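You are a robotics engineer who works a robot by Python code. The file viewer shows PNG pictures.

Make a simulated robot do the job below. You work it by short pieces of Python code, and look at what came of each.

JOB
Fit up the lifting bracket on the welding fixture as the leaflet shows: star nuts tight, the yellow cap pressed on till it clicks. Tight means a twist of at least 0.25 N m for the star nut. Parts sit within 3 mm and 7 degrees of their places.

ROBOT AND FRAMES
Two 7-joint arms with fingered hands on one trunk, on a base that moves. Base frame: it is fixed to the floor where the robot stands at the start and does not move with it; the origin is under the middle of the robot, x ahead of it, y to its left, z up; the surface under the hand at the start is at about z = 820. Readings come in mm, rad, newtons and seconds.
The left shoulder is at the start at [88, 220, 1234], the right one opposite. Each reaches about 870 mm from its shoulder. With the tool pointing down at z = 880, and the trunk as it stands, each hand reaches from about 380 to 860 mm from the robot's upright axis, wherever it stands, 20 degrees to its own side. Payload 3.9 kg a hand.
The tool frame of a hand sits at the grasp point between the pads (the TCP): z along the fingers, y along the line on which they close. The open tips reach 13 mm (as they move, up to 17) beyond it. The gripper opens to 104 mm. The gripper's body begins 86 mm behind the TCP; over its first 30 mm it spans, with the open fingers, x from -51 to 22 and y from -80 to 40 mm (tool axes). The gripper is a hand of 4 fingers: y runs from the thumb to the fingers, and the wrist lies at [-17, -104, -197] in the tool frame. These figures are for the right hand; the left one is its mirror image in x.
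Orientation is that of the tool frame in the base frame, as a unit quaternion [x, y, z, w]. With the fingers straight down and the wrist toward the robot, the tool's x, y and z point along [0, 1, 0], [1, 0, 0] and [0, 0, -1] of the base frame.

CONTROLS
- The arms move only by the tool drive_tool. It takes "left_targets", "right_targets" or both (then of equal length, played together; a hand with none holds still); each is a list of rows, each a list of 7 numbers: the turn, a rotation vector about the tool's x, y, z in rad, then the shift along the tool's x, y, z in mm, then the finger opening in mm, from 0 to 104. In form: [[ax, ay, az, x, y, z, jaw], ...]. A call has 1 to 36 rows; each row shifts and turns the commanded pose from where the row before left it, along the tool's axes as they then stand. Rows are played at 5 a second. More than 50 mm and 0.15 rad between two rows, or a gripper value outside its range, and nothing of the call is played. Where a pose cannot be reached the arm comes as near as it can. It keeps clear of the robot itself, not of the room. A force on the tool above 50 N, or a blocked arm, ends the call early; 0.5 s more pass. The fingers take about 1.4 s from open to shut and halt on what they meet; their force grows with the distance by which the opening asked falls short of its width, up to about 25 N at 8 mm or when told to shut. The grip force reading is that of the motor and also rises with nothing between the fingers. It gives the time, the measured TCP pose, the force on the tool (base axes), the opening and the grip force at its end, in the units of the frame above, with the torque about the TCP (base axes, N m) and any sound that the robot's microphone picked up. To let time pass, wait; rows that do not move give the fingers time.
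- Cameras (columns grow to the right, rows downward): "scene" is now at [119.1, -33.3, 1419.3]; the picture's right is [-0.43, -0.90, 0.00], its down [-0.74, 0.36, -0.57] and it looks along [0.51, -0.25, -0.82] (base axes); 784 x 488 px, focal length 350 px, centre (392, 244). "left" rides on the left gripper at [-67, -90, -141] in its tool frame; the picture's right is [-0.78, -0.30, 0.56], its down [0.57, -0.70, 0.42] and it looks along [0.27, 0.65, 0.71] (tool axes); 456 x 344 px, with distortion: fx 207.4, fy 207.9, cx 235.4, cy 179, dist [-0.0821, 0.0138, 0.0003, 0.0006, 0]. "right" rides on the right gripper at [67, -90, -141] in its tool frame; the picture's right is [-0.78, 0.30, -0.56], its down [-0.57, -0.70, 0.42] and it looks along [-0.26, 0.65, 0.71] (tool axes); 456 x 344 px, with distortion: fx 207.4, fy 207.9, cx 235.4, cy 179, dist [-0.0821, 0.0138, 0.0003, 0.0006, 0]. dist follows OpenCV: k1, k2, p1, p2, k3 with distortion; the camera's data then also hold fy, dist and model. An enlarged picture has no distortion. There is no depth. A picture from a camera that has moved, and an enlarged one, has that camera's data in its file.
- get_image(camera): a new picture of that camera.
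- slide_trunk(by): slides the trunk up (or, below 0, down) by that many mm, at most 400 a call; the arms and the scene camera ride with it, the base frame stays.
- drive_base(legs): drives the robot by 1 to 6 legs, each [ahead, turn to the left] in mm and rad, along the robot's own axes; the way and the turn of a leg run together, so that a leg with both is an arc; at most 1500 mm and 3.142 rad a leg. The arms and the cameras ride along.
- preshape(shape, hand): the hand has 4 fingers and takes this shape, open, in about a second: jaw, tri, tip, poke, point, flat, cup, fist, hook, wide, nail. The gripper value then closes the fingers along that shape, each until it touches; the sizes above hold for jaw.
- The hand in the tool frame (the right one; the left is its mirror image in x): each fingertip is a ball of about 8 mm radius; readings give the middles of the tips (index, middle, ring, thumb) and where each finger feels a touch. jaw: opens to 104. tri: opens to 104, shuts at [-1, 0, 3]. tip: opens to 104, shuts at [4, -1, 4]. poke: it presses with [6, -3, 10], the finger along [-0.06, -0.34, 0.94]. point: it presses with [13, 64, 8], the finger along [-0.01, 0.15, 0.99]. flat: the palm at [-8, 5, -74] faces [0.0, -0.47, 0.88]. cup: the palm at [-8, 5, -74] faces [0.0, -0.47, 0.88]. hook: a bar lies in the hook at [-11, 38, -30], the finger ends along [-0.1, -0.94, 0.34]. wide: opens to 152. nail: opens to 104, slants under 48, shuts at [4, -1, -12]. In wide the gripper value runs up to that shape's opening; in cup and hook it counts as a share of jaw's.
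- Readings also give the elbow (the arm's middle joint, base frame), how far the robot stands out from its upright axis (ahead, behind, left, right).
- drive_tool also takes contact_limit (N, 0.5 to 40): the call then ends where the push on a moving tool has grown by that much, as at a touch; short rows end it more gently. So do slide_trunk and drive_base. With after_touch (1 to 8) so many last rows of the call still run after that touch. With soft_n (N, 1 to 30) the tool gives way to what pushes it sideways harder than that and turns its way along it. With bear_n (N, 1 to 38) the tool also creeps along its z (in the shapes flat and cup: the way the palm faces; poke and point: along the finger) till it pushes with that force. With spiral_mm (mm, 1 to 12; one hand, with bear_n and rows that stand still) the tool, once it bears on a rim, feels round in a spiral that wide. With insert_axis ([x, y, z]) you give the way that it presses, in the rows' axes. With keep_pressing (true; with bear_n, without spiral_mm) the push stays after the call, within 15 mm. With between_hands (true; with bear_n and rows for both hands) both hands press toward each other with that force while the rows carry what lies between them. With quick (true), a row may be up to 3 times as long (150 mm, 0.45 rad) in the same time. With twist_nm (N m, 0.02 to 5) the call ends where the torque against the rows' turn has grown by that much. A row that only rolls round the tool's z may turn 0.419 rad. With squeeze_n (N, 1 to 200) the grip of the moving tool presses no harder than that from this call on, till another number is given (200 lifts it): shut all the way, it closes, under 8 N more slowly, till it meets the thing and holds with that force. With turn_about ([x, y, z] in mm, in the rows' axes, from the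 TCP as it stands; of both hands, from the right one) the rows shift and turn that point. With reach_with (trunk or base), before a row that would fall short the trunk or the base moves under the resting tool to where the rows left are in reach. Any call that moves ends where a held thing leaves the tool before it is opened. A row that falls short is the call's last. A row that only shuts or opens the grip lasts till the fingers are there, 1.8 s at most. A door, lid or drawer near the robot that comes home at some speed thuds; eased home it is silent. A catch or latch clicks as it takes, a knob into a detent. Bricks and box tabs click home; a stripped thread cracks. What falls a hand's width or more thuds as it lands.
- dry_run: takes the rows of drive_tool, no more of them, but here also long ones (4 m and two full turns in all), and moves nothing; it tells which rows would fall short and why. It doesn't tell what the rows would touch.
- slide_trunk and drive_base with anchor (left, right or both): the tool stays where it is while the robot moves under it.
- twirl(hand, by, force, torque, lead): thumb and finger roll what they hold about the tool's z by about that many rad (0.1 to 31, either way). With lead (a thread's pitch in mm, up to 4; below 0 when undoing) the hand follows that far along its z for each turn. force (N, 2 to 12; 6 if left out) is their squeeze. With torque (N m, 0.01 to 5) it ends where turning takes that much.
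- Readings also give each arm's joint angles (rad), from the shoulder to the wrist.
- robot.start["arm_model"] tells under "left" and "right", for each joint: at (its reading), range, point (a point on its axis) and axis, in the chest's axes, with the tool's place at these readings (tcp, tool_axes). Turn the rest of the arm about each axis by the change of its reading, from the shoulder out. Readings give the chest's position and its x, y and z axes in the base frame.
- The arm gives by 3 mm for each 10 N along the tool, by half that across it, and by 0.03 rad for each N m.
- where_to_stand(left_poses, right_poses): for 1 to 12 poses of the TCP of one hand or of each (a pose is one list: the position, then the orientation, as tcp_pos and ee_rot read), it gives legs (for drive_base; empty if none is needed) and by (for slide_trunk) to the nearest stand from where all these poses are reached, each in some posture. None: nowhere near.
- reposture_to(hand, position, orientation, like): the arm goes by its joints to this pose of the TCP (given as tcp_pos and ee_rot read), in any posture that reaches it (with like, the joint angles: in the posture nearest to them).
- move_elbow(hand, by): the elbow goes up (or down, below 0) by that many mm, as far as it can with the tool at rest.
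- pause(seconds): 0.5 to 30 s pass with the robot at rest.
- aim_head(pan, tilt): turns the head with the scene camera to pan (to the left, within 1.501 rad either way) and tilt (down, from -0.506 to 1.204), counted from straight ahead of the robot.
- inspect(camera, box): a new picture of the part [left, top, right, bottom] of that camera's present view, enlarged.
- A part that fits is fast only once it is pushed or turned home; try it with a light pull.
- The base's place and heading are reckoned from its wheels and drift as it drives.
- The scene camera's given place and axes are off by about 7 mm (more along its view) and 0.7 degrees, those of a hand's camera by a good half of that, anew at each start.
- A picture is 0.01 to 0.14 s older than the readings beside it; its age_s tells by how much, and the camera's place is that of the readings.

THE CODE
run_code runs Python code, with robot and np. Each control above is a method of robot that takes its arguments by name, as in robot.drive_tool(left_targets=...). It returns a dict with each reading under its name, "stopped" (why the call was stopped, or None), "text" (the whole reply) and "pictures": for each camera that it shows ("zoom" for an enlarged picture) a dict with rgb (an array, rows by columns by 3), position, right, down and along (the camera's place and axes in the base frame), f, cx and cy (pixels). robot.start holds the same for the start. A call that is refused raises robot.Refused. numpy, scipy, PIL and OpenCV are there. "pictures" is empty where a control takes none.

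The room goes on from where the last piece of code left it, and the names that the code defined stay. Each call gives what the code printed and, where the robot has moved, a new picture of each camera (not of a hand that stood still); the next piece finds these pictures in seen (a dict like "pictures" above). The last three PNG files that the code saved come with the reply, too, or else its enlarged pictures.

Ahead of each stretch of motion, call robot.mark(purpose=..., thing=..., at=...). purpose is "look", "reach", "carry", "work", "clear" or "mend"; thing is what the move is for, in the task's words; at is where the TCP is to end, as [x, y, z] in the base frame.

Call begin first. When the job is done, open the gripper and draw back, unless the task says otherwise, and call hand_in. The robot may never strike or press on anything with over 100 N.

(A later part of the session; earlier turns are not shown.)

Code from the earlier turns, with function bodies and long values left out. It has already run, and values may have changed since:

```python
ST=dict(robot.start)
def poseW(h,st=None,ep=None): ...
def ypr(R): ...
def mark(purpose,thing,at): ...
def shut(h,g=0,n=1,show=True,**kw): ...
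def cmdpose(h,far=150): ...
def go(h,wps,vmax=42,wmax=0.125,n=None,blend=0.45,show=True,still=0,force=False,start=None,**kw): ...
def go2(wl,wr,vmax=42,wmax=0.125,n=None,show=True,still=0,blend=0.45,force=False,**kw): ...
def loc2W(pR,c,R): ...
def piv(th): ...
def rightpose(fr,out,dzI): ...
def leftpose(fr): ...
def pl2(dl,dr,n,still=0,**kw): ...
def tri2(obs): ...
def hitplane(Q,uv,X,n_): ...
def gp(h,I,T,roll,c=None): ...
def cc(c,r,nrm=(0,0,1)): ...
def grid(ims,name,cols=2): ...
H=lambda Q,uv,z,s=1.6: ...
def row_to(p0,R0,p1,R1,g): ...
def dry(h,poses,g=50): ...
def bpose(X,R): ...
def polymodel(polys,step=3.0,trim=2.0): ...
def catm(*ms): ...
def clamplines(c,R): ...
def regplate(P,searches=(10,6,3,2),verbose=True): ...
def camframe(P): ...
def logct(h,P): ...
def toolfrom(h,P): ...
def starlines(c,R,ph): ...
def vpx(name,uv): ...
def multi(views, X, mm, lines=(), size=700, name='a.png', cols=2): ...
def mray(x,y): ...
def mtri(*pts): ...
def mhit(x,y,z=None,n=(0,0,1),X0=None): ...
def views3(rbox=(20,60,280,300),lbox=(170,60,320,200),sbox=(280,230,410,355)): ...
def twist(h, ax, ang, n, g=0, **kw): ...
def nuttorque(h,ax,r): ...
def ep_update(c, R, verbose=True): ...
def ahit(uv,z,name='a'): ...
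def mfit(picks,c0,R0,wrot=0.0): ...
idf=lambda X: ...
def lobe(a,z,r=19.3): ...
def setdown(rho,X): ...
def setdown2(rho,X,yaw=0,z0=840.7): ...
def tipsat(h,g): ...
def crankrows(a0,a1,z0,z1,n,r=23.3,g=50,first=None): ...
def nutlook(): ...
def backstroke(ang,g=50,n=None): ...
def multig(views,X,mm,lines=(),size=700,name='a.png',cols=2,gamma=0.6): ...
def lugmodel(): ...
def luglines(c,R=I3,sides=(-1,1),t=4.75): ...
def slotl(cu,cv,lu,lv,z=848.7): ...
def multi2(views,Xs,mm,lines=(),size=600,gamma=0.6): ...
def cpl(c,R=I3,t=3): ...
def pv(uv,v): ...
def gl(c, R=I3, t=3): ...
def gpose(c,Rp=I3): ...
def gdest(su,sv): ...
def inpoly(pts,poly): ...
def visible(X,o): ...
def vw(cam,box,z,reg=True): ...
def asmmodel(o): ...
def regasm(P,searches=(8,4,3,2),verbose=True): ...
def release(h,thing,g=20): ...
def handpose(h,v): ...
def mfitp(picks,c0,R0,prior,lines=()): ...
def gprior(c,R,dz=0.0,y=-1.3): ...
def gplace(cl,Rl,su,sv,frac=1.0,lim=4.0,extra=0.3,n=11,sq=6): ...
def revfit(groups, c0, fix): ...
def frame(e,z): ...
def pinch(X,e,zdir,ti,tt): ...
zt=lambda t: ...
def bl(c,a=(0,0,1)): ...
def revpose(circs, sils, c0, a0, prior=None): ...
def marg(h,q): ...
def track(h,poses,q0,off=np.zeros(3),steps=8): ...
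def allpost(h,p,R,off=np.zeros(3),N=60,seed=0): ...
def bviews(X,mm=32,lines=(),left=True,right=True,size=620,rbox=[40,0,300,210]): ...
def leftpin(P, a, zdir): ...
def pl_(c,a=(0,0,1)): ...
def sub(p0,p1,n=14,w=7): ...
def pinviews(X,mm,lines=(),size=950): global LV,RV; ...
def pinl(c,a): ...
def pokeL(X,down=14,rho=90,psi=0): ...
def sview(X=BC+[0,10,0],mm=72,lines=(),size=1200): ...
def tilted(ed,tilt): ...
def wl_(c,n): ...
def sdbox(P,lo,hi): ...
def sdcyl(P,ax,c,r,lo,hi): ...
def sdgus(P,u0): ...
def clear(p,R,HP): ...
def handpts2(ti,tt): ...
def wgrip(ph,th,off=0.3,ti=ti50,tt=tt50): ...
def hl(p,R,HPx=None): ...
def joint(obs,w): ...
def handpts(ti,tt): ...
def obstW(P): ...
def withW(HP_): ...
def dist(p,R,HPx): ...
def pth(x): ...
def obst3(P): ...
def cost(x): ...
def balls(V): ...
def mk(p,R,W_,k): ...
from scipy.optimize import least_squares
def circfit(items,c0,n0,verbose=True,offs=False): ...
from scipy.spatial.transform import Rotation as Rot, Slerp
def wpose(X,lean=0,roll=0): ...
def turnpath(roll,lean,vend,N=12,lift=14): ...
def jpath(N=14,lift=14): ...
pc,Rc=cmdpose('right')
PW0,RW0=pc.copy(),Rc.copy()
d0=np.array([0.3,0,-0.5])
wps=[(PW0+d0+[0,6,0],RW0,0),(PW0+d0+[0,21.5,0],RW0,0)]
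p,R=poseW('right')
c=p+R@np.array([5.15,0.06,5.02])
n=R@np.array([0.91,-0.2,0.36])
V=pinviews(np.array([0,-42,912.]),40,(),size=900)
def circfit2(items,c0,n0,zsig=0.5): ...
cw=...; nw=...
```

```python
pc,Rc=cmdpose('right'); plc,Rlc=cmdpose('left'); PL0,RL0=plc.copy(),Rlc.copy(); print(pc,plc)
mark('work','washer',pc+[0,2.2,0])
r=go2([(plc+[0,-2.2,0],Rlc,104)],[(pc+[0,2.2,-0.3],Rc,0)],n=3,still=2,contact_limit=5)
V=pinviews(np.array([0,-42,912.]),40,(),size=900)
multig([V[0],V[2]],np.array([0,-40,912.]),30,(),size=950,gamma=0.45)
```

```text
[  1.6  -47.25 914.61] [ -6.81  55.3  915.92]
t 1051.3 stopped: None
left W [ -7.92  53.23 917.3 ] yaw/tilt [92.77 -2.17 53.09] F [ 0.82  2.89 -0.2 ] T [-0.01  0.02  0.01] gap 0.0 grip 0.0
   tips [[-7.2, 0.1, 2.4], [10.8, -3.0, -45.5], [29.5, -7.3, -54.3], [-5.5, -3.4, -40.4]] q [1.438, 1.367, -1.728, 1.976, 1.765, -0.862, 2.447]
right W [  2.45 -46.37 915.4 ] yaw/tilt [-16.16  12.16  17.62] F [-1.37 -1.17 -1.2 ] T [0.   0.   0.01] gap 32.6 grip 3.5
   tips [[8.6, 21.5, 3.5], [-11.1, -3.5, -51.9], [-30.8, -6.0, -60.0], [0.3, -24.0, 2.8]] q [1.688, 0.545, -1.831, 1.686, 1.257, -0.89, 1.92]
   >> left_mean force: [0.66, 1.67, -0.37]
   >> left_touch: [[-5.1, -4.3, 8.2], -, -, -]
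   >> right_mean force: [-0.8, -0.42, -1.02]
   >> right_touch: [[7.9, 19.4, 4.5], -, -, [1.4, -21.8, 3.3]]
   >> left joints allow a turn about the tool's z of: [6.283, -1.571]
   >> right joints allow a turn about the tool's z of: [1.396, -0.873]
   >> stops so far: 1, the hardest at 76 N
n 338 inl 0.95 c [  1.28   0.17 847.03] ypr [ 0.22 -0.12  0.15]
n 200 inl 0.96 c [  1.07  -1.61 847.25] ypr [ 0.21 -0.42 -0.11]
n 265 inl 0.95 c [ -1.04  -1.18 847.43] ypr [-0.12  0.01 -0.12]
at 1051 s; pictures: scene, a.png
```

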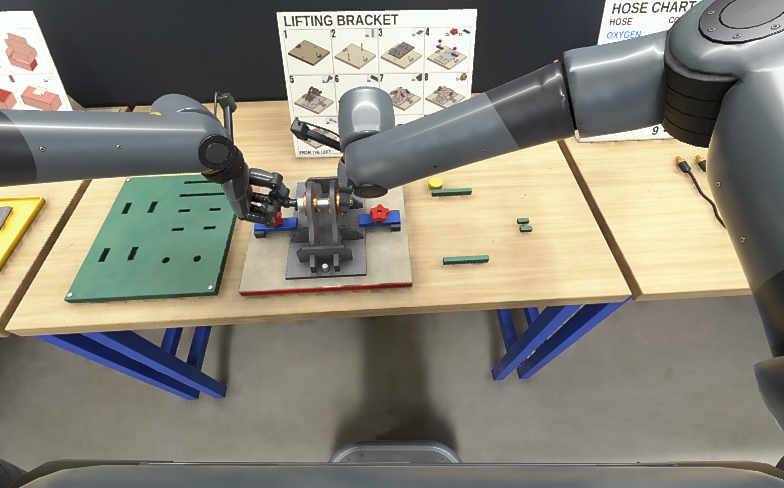

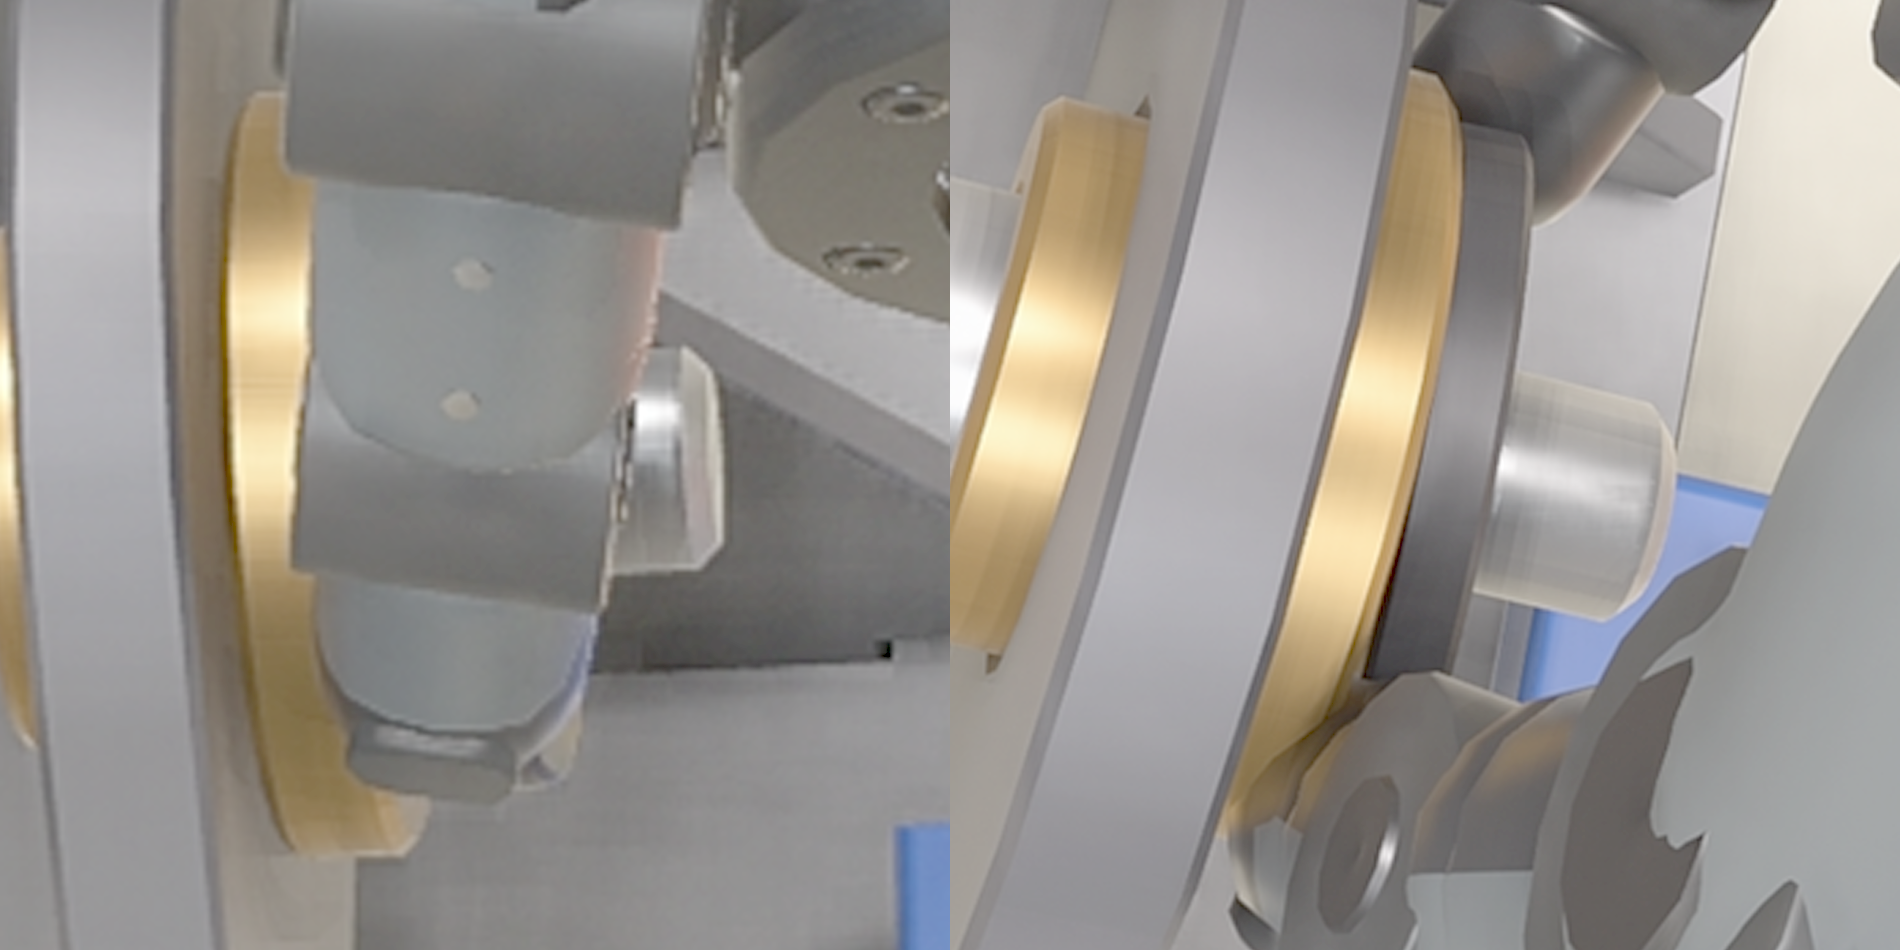

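```python
pc,Rc=cmdpose('right'); plc,Rlc=cmdpose('left')
mark('clear','washer',pc+[4,-32,22])
r=shut('right',50,n=1,show=False)
r=go2([(PL0,RL0,104)],[(pc+[0,-12,3],Rc,50),(pc+[4,-32,22],Rc,50)],n=4)
V=pinviews(np.array([0,-42,912.]),40,(),size=900)
```

```text
t 1054.4 stopped: None
left W [ -7.14  55.67 916.9 ] yaw/tilt [92.77 -2.17 53.09] F [-0.1   0.82 -1.2 ] T [0.01 0.01 0.01] gap 0.0 grip 0.0
   tips [[-6.4, -1.6, 3.3], [10.8, -3.0, -45.5], [29.5, -7.3, -54.3], [-6.0, -3.3, -40.6]] q [1.431, 1.36, -1.735, 1.967, 1.761, -0.85, 2.442]
right W [  6.62 -76.79 939.1 ] yaw/tilt [-16.15  12.22  17.46] F [0.47 0.18 0.1 ] T [ 0.   -0.01  0.02] gap 48.9 grip 0.1
   tips [[9.7, 31.0, 3.8], [-10.3, -4.1, -45.9], [-30.1, -7.6, -54.4], [0.0, -34.1, 3.2]] q [1.698, 0.648, -1.824, 1.749, 1.274, -0.89, 1.869]
   >> left_touch: [[-5.7, -5.4, 8.3], -, -, -]
   >> left joints allow a turn about the tool's z of: [6.283, -1.571]
   >> right joints allow a turn about the tool's z of: [1.571, -0.698]
   >> stops so far: 1, the hardest at 76 N
n 345 inl 0.94 c [  1.2    0.12 847.12] ypr [ 0.22 -0.13  0.12]
n 217 inl 0.95 c [  1.59  -0.03 847.54] ypr [ 0.33 -0.04  0.32]
n 331 inl 0.97 c [ -1.28  -0.78 848.01] ypr [ 0.18 -0.26 -0.32]
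at 1054 s; pictures: scene, right, a.png
```

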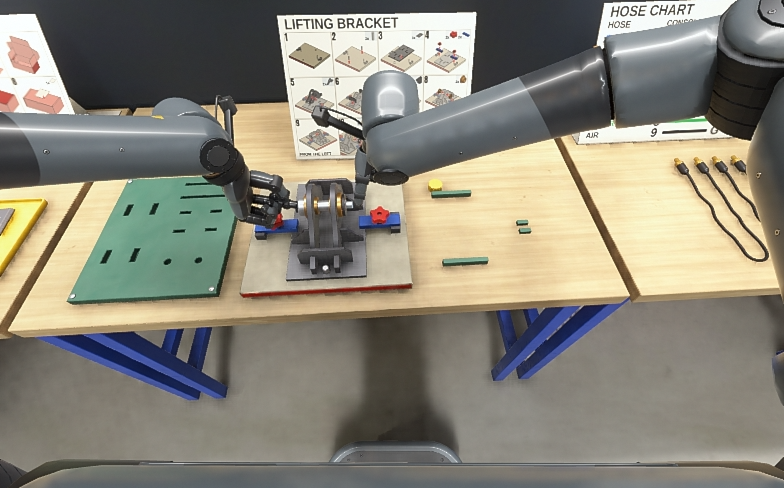

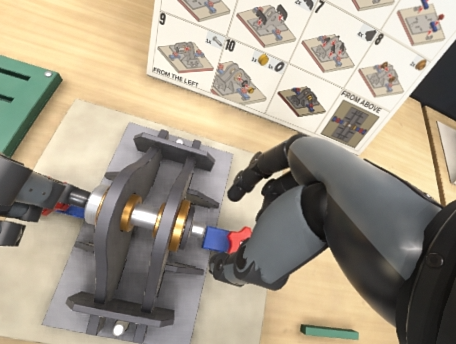

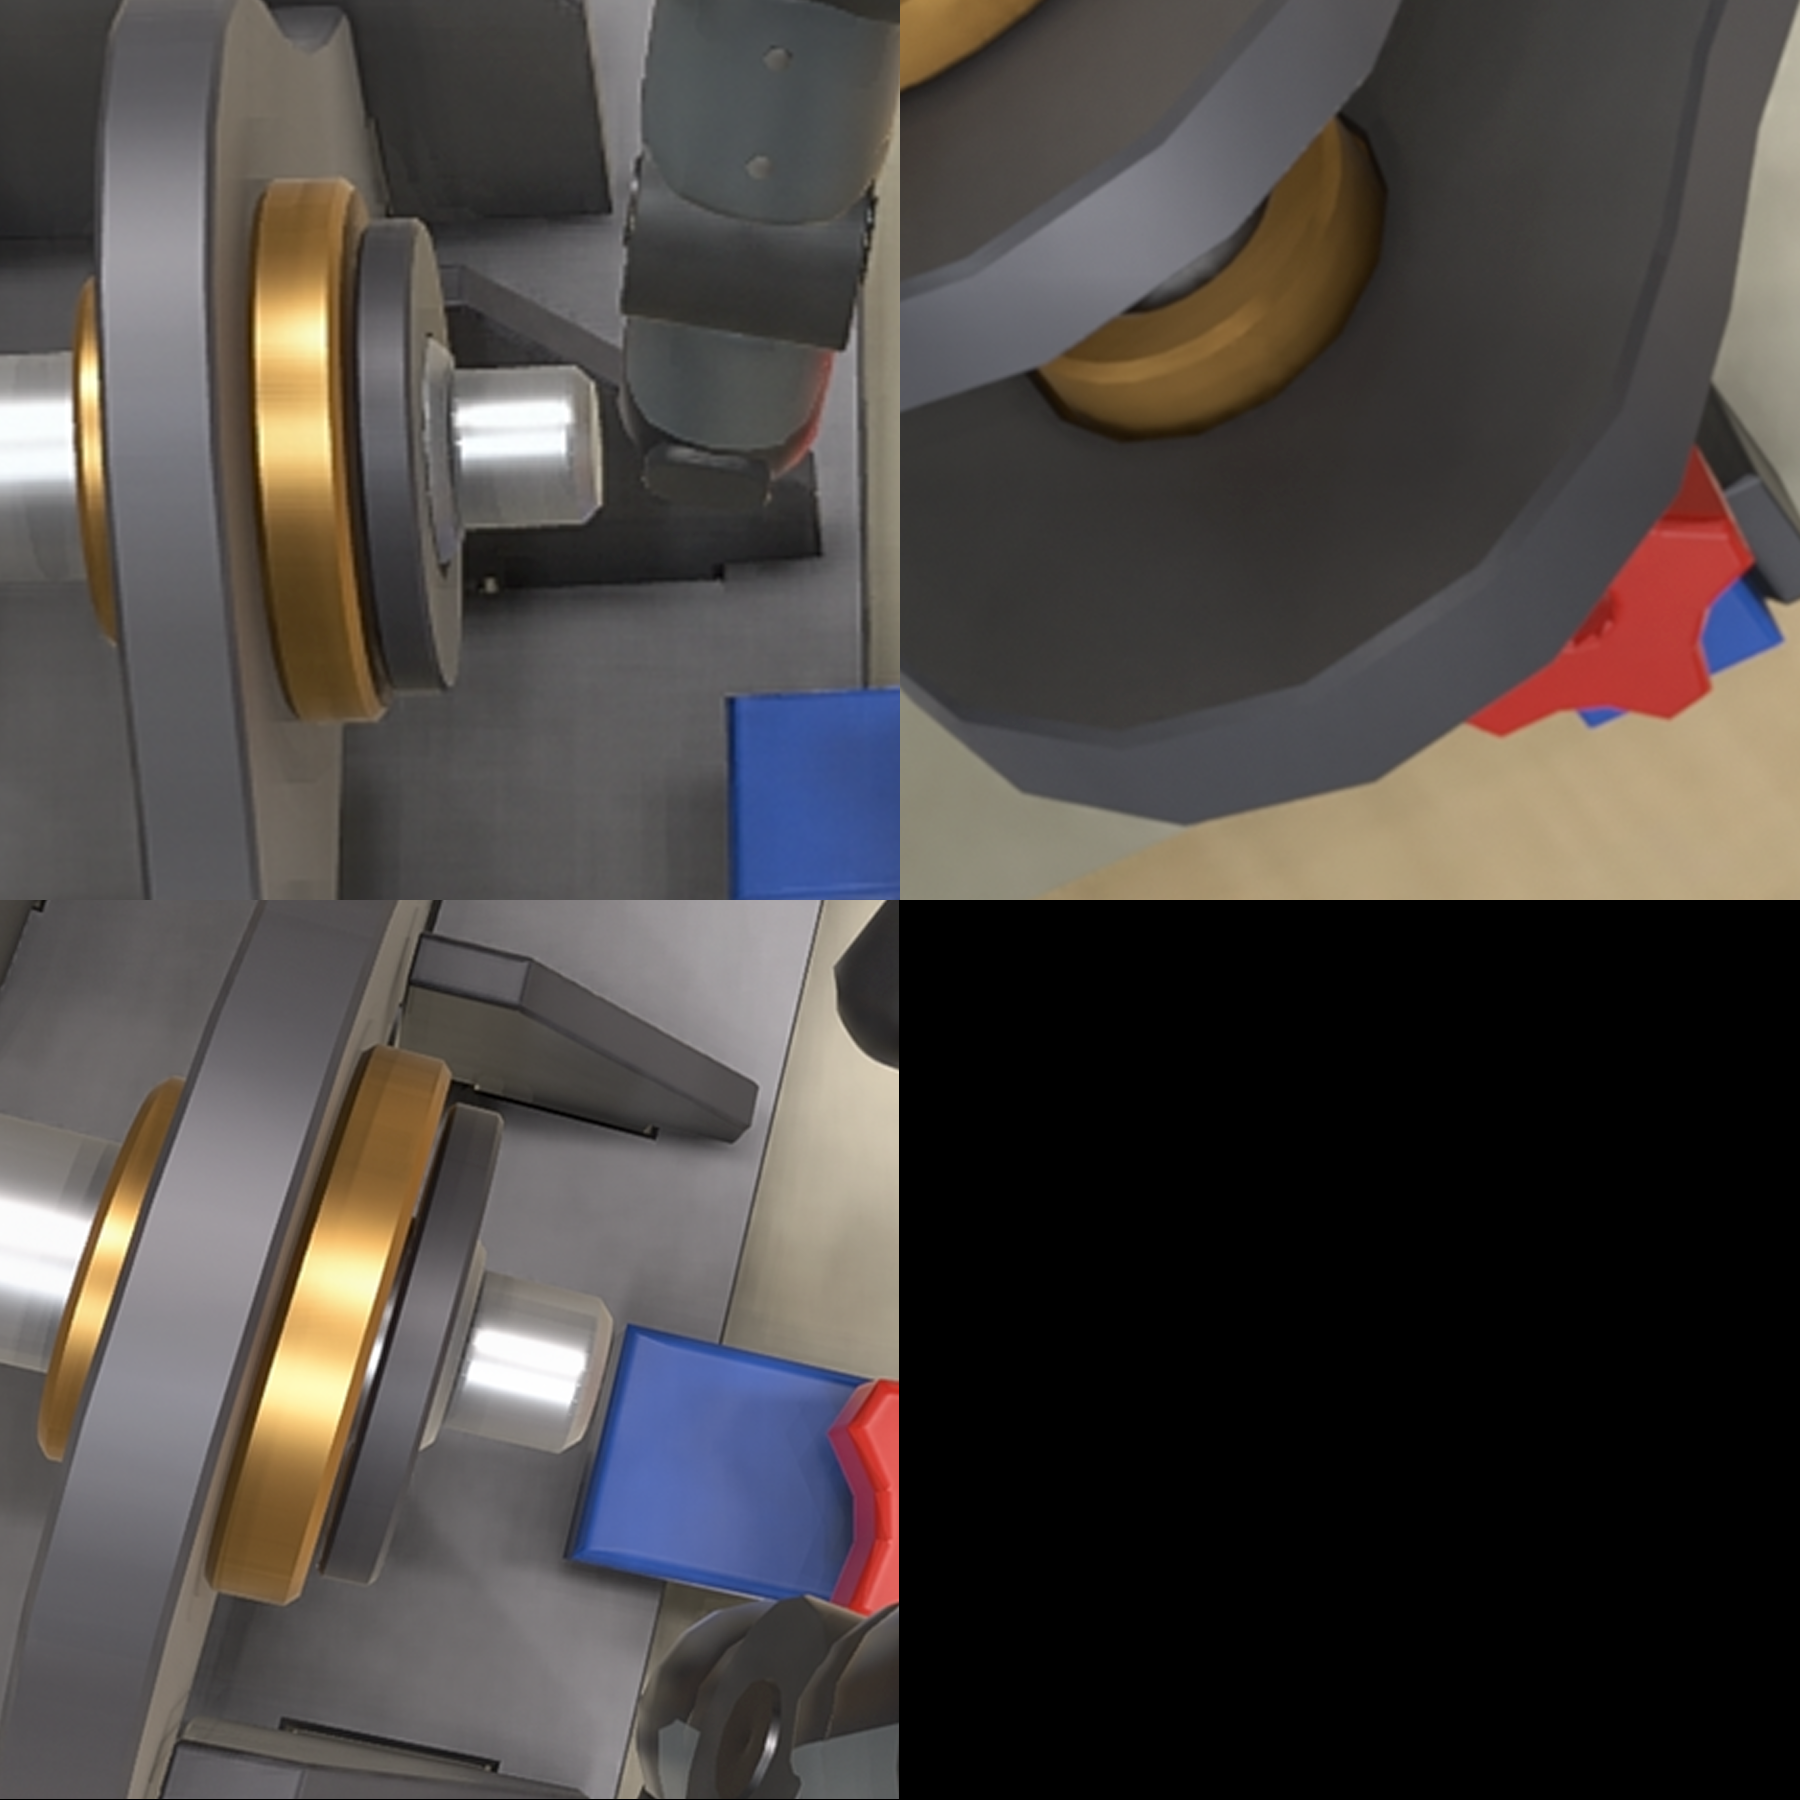

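```python
from PIL import Image
a=robot.inspect(camera='right',box=[205,45,280,110])['pictures']['zoom']['rgb']
b=robot.inspect(camera='right',box=[330,85,400,145])['pictures']['zoom']['rgb']
c_=robot.inspect(camera='right',box=[280,62,345,115])['pictures']['zoom']['rgb']
ims=[Image.fromarray(x).resize((900,int(900*x.shape[0]/x.shape[1])),Image.LANCZOS) for x in (a,b,c_)]
M=Image.new('RGB',(1800,1600)); M.paste(ims[0],(0,0)); M.paste(ims[1],(900,0)); M.paste(ims[2],(0,800)); M.save('leaf.png')
CAP=np.array([115,-236.5,830.])
VC=pinviews(CAP,40,(),size=900)
```

```text
n 348 inl 0.96 c [  1.2    0.12 847.12] ypr [ 0.22 -0.14  0.12]
n 218 inl 0.95 c [  1.59  -0.05 847.52] ypr [ 0.34 -0.04  0.31]
n 334 inl 0.95 c [ -1.22  -0.71 847.98] ypr [ 0.21 -0.18 -0.42]
at 1054 s; pictures: leaf.png, a.png
```

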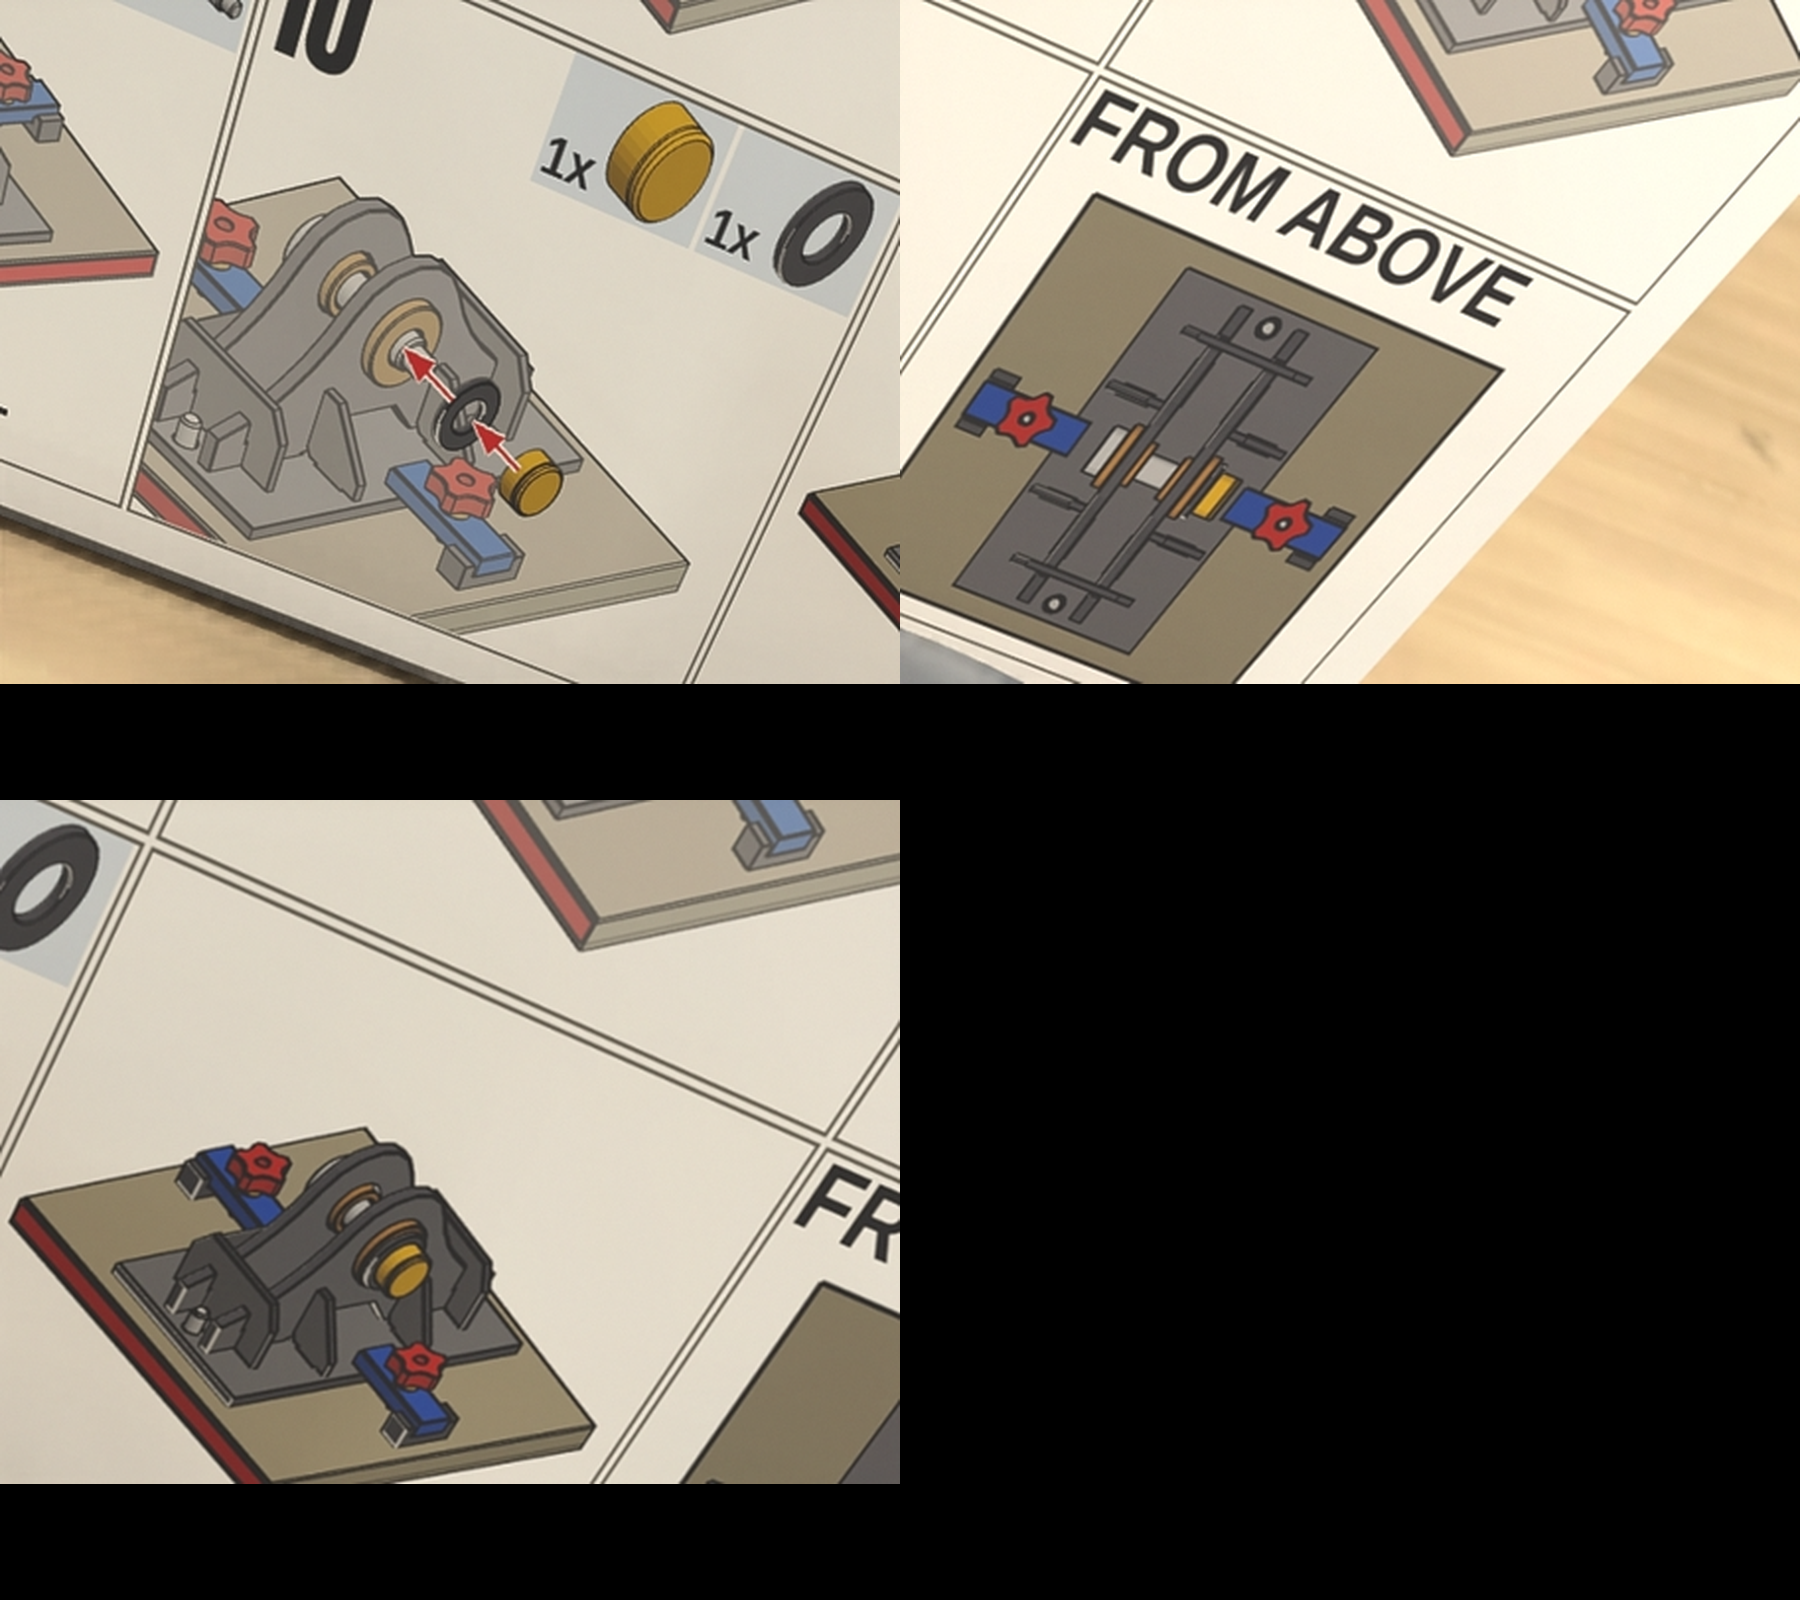

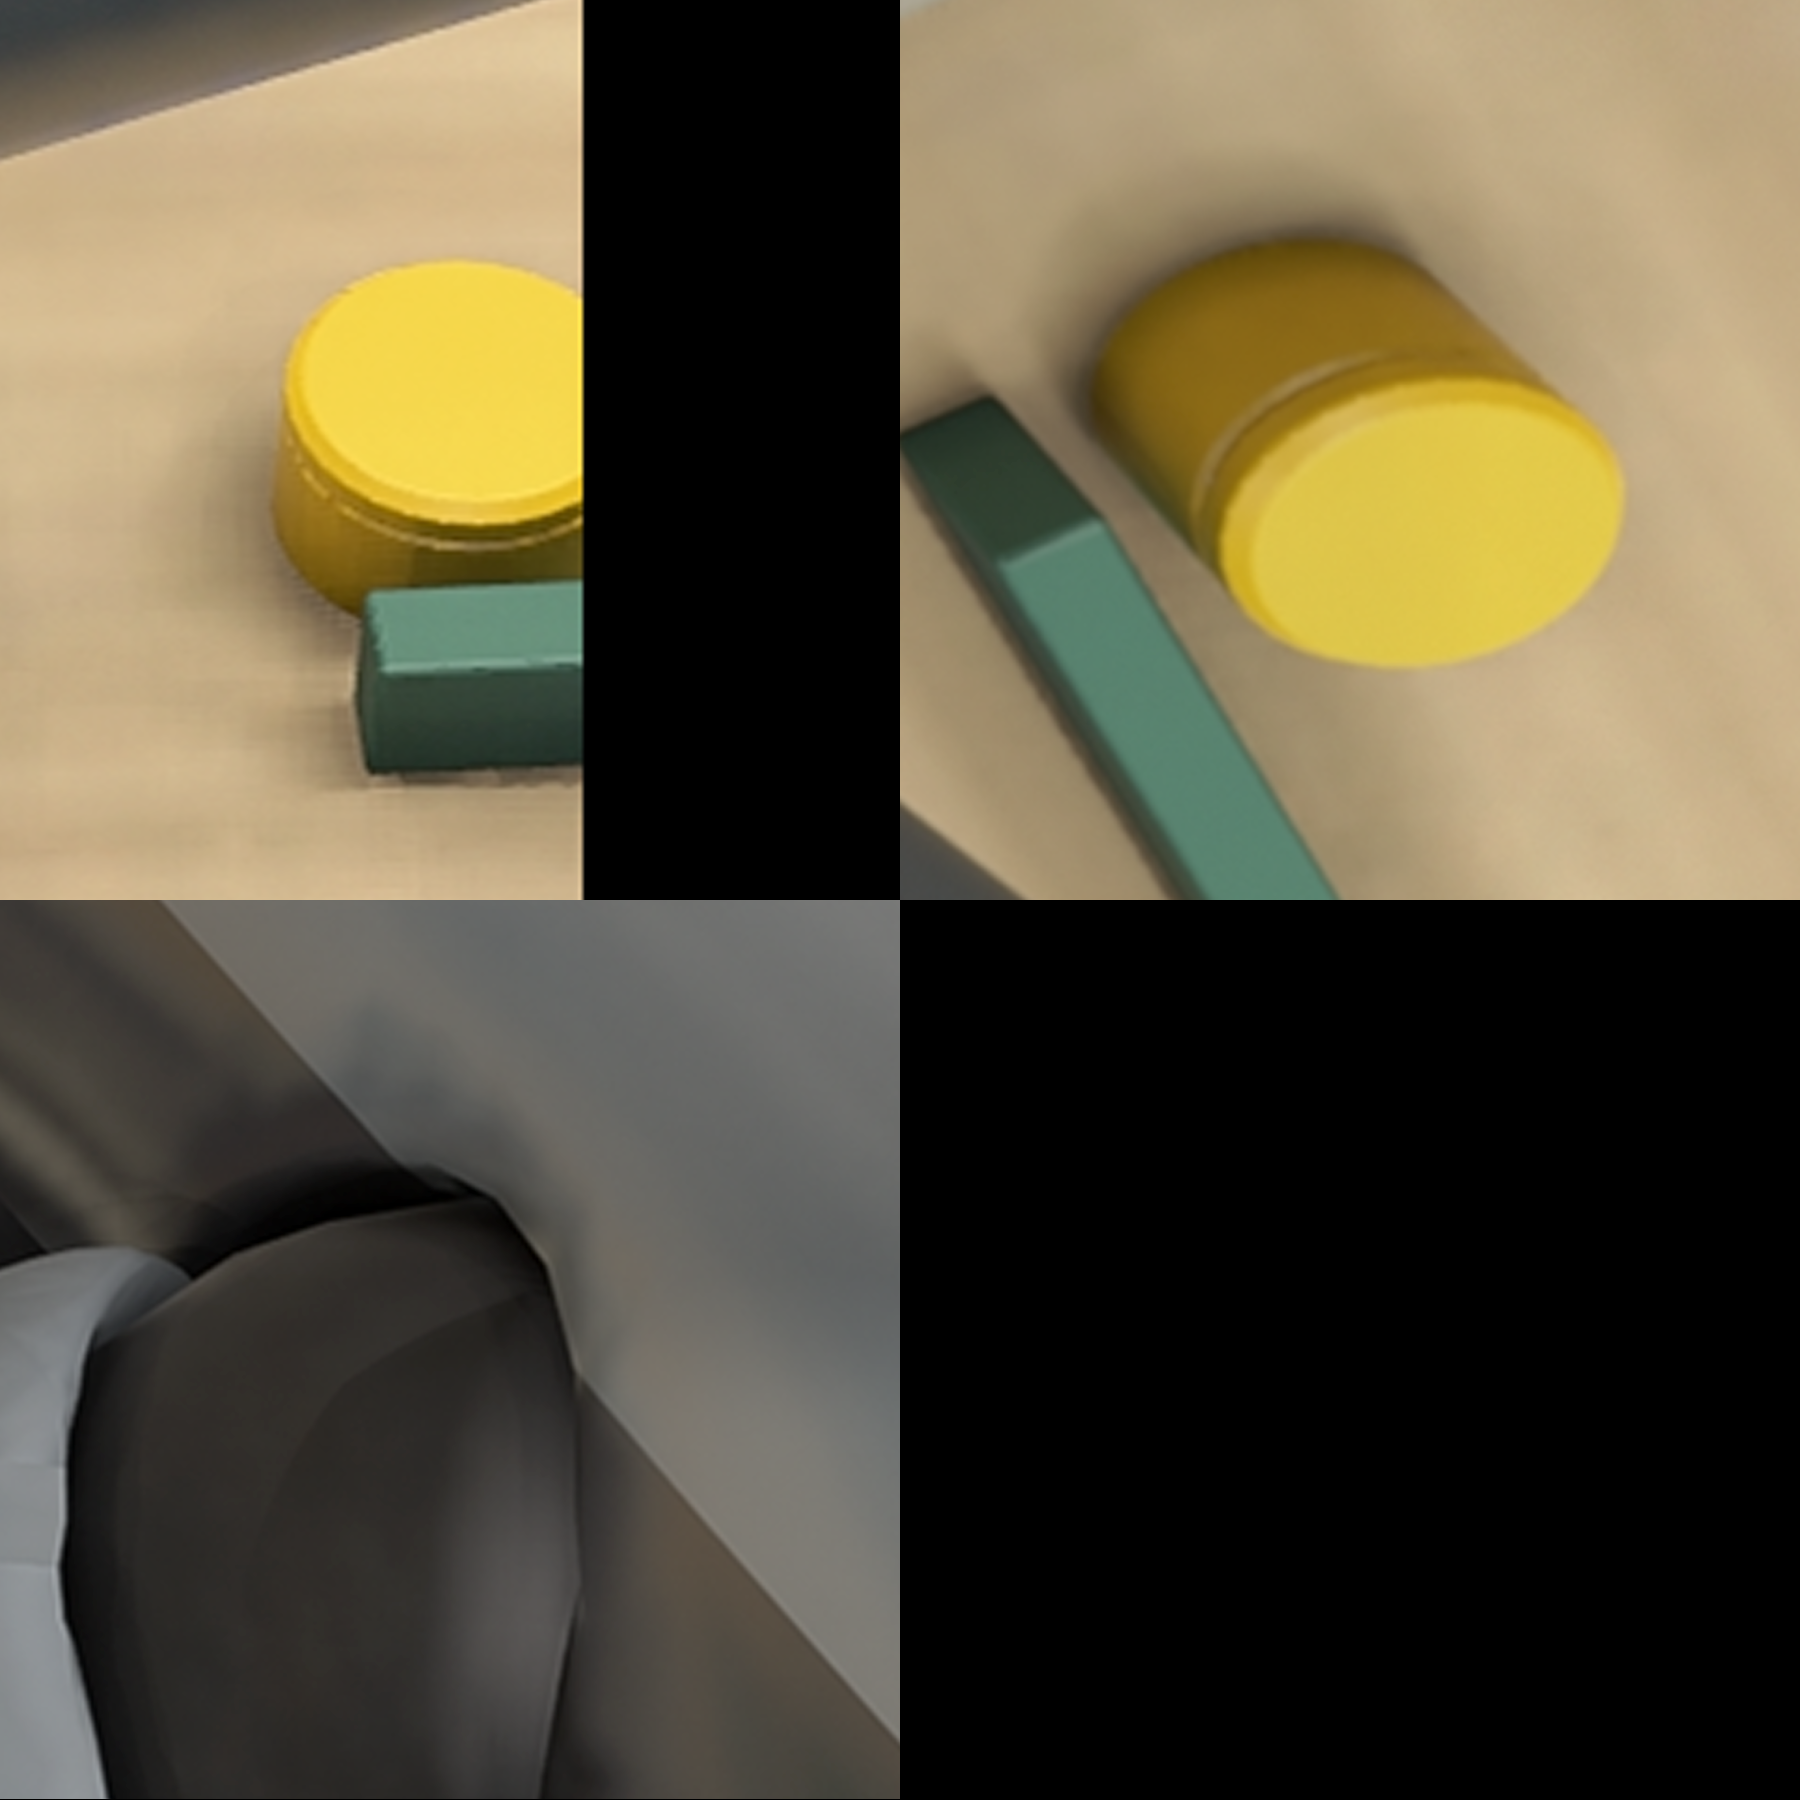

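```python
CELL=900
def fitflat(pts,c0,r0,zfix=None):
    rays=[mray(*q) for q in pts]
    def f(x):
        z=x[2] if zfix is None else zfix
        return np.array([np.linalg.norm((o+d*(z-o[2])/d[2])[:2]-x[:2])-x[3] for o,d in rays])
    s=least_squares(f,np.r_[c0,r0]); print(s.x,'rms %.2f'%np.sqrt((s.fun**2).mean())); return s.x
topS=[(303,385),(330,450),(400,490),(475,500),(560,483),(335,305),(400,270),(460,262),(540,277)]
topL=[(1250,555),(1275,485),(1360,422),(1480,402),(1570,425),(1620,490),(1590,575),(1500,645),(1400,667),(1290,640)]
chS=[(286,390),(315,465),(390,512),(475,524),(560,510)]
chL=[(1222,560),(1250,480),(1350,402),(1470,377),(1560,398)]
botS=[(273,505),(300,575),(350,612)]; botL=[(1092,395),(1120,320),(1210,258),(1320,238),(1400,255)]
t1=fitflat(topS+topL,[115,-236,838],14.6); t2=fitflat(chS+chL,[115,-236,837],16); t3=fitflat(botS+botL,[115,-236,821],16)
fitflat(topL,t1[:3],14.6,zfix=838.3); fitflat(topS,t1[:3],14.6,zfix=838.3); fitflat(botL,t1[:3],16,zfix=820.6)
print(mtri((385,670),(1005,565)),mtri((370,597),(1100,523)))
```

```text
[ 115.18 -236.94  838.25   14.64] rms 0.33
[ 115.19 -237.07  837.06   16.  ] rms 0.18
[ 115.26 -237.17  821.5    15.55] rms 0.18
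[ 114.89 -236.73  838.25   14.78] rms 0.20
[ 115.35 -237.05  838.25   14.5 ] rms 0.22
[ 115.36 -238.54  845.03   15.73] rms 0.10
(array([  84.65, -226.32,  835.05]), array([0.1, 0.1])) (array([  93.24, -226.11,  835.  ]), array([0.1, 0.1]))
at 1054 s; pictures: none, as the robot has not moved
```

```python
tiK=np.array([8.0,16.7,3.7]); ttK=np.array([1.3,-18.3,3.3])
HPK=handpts(tiK,ttK)
CAPC=np.array([115.2,-237,830.2])
def capgrasp(th,yaw=90):
    e=np.array([np.cos(np.radians(yaw)),np.sin(np.radians(yaw)),0]); f=np.array([e[1],-e[0],0])
    return pinch(CAPC,e,f*np.sin(np.radians(th))+np.array([0,0,-np.cos(np.radians(th))]),tiK,ttK)
def cappose(CIN,X,roll=0):
    a=CIN[1]; e=(tiK-ttK); e=e-(e@a)*a; e/=np.linalg.norm(e)
    A=np.c_[a,e,np.cross(a,e)]; B=np.c_[[0,1,0],[1,0,0],[0,0,-1.]]
    Rw=Rot.from_rotvec([0,np.radians(roll),0]).as_matrix()@B@A.T
    return np.array(X,float)-Rw@CIN[0],Rw
q0=np.array(ST['right_joint angles'])
for th in (20,24,28):
    pg,Rg=capgrasp(th); CIN=(Rg.T@(CAPC-pg),Rg.T@np.array([0,0,-1.]))
    print('th',th,np.round(ypr(Rg),1),CIN,clear(pg,Rg,HPK)[:3])
    for roll in (-15,0,15,30):
        for v in (-72,-51):
            p_,R_2=cappose(CIN,(0.3,v,912.2),roll)
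            print('  ',roll,v,np.round(ypr(R_2)),'cam',np.round(p_+R_2@[67,-90,-141]),'wr',np.round(p_+R_2@[-17,-104,-197]),clear(p_,R_2,HPK)[:4])
```

```text
th 20 [ 78.5 -19.5  -4.5] (array([ 4.65, -0.8 ,  3.5 ]), array([ 0.33, -0.07,  0.94])) [(0.4, 'tab', 'tN'), (38.3, 'fix', 'iD'), (95.1, 'clamp', 'idx')]
   -15 -72 [ 10.  70. -15.] cam [-106. -180. 1010.] wr [-121. -260.  948.] [(1.1, 'nut', 'rD'), (12.6, 'stub', 'thb'), (20.3, 'clamp', 'rD'), (22.1, 'sh', 'tN')]
   -15 -51 [ 10.  70. -15.] cam [-106. -159. 1010.] wr [-121. -239.  948.] [(1.1, 'nut', 'rD'), (2.5, 'stub', 'thb'), (3.7, 'sh', 'thb'), (6.0, 'flange', 'tN')]
   0 -72 [-29.  67.  27.] cam [ -77. -180. 1035.] wr [-107. -260.  979.] [(0.9, 'nut', 'rD'), (12.6, 'stub', 'thb'), (14.6, 'clamp', 'rP'), (22.1, 'sh', 'tN')]
   0 -51 [-29.  67.  27.] cam [ -77. -159. 1035.] wr [-107. -239.  979.] [(-2.8, 'nut', 'rP'), (2.5, 'stub', 'thb'), (3.7, 'sh', 'thb'), (6.0, 'flange', 'tN')]
   15 -72 [-52.  58.  52.] cam [ -43. -180. 1051.] wr [ -87. -260. 1004.] [(-4.0, 'nut', 'rng'), (8.2, 'clamp', 'rP'), (12.6, 'stub', 'thb'), (22.1, 'sh', 'tN')]
   15 -51 [-52.  58.  52.] cam [ -43. -159. 1051.] wr [ -87. -239. 1004.] [(-7.1, 'nut', 'rng'), (2.5, 'stub', 'thb'), (3.7, 'sh', 'thb'), (6.0, 'flange', 'tN')]
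   30 -72 [-62.  45.  65.] cam [  -6. -180. 1057.] wr [ -60. -260. 1024.] [(-9.4, 'nut', 'rng'), (5.1, 'clamp', 'rP'), (12.6, 'stub', 'thb'), (22.1, 'sh', 'tN')]
   30 -51 [-62.  45.  65.] cam [  -6. -159. 1057.] wr [ -60. -239. 1024.] [(-9.5, 'nut', 'rng'), (2.6, 'stub', 'thb'), (3.8, 'sh', 'thb'), (5.1, 'clamp', 'rP')]
th 24 [ 78.2 -23.4  -5.4] (array([ 4.65, -0.8 ,  3.5 ]), array([ 0.4 , -0.09,  0.91])) [(0.6, 'tab', 'tN'), (38.3, 'fix', 'iD'), (90.8, 'clamp', 'idx')]
   -15 -72 [  7.  66. -13.] cam [-108. -171. 1017.] wr [-124. -255.  961.] [(4.1, 'nut', 'rD'), (12.6, 'stub', 'thb'), (22.4, 'sh', 'tN'), (23.3, 'clamp', 'rD')]
   -15 -51 [  7.  66. -13.] cam [-108. -150. 1017.] wr [-124. -234.  961.] [(2.5, 'stub', 'thb'), (3.7, 'sh', 'thb'), (4.1, 'nut', 'rD'), (6.2, 'flange', 'tN')]
   0 -72 [-25.  64.  22.] cam [ -77. -171. 1042.] wr [-107. -255.  992.] [(3.7, 'nut', 'rP'), (12.6, 'stub', 'thb'), (17.8, 'clamp', 'rP'), (22.4, 'sh', 'tN')]
   0 -51 [-25.  64.  22.] cam [ -77. -150. 1042.] wr [-107. -234.  992.] [(-0.2, 'nut', 'rP'), (2.5, 'stub', 'thb'), (3.7, 'sh', 'thb'), (6.2, 'flange', 'tN')]
   15 -72 [-46.  55.  46.] cam [ -41. -171. 1058.] wr [ -83. -255. 1017.] [(-2.5, 'nut', 'rP'), (11.6, 'clamp', 'rP'), (12.6, 'stub', 'thb'), (22.4, 'sh', 'tN')]
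   15 -51 [-46.  55.  46.] cam [ -41. -150. 1058.] wr [ -83. -234. 1017.] [(-4.1, 'nut', 'rP'), (2.5, 'stub', 'thb'), (3.7, 'sh', 'thb'), (6.2, 'flange', 'tN')]
   30 -72 [-57.  43.  61.] cam [  -2. -171. 1063.] wr [ -53. -255. 1035.] [(-5.4, 'nut', 'rng'), (8.3, 'clamp', 'rP'), (12.6, 'stub', 'thb'), (22.4, 'sh', 'tN')]
   30 -51 [-57.  43.  61.] cam [  -2. -150. 1063.] wr [ -53. -234. 1035.] [(-6.2, 'nut', 'rng'), (2.6, 'stub', 'thb'), (3.8, 'sh', 'thb'), (6.2, 'flange', 'tN')]
th 28 [ 77.8 -27.3  -6.3] (array([ 4.65, -0.8 ,  3.5 ]), array([ 0.46, -0.1 ,  0.88])) [(0.9, 'tab', 'tN'), (38.3, 'fix', 'iD'), (86.3, 'clamp', 'idx')]
   -15 -72 [  5.  63. -12.] cam [-110. -162. 1024.] wr [-127. -249.  973.] [(7.3, 'nut', 'rD'), (12.6, 'stub', 'thb'), (22.7, 'sh', 'tN'), (26.5, 'clamp', 'rD')]
   -15 -51 [  5.  63. -12.] cam [-110. -141. 1024.] wr [-127. -228.  973.] [(2.5, 'stub', 'thb'), (3.7, 'sh', 'thb'), (6.5, 'flange', 'tN'), (7.1, 'nut', 'rP')]
   0 -72 [-22.  60.  19.] cam [ -77. -162. 1049.] wr [-107. -249. 1004.] [(6.6, 'nut', 'rP'), (12.6, 'stub', 'thb'), (21.1, 'clamp', 'rP'), (22.7, 'sh', 'tN')]
   0 -51 [-22.  60.  19.] cam [ -77. -141. 1049.] wr [-107. -228. 1004.] [(1.4, 'nut', 'rP'), (2.5, 'stub', 'thb'), (3.7, 'sh', 'thb'), (6.5, 'flange', 'tN')]
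   15 -72 [-42.  52.  42.] cam [ -39. -162. 1064.] wr [ -80. -249. 1029.] [(-0.2, 'nut', 'rP'), (12.6, 'stub', 'thb'), (15.2, 'clamp', 'rP'), (22.7, 'sh', 'tN')]
   15 -51 [-42.  52.  42.] cam [ -39. -141. 1064.] wr [ -80. -228. 1029.] [(-2.8, 'nut', 'rP'), (2.5, 'stub', 'thb'), (3.7, 'sh', 'thb'), (6.5, 'flange', 'tN')]
   30 -72 [-52.  41.  57.] cam [   1. -162. 1069.] wr [ -47. -249. 1046.] [(-1.5, 'nut', 'rng'), (11.7, 'clamp', 'rP'), (12.6, 'stub', 'thb'), (22.7, 'sh', 'tN')]
   30 -51 [-52.  41.  57.] cam [   1. -141. 1069.] wr [ -47. -228. 1046.] [(-5.5, 'nut', 'rP'), (2.6, 'stub', 'thb'), (3.8, 'sh', 'thb'), (6.5, 'flange', 'tN')]
at 1054 s; pictures: none, as the robot has not moved
```

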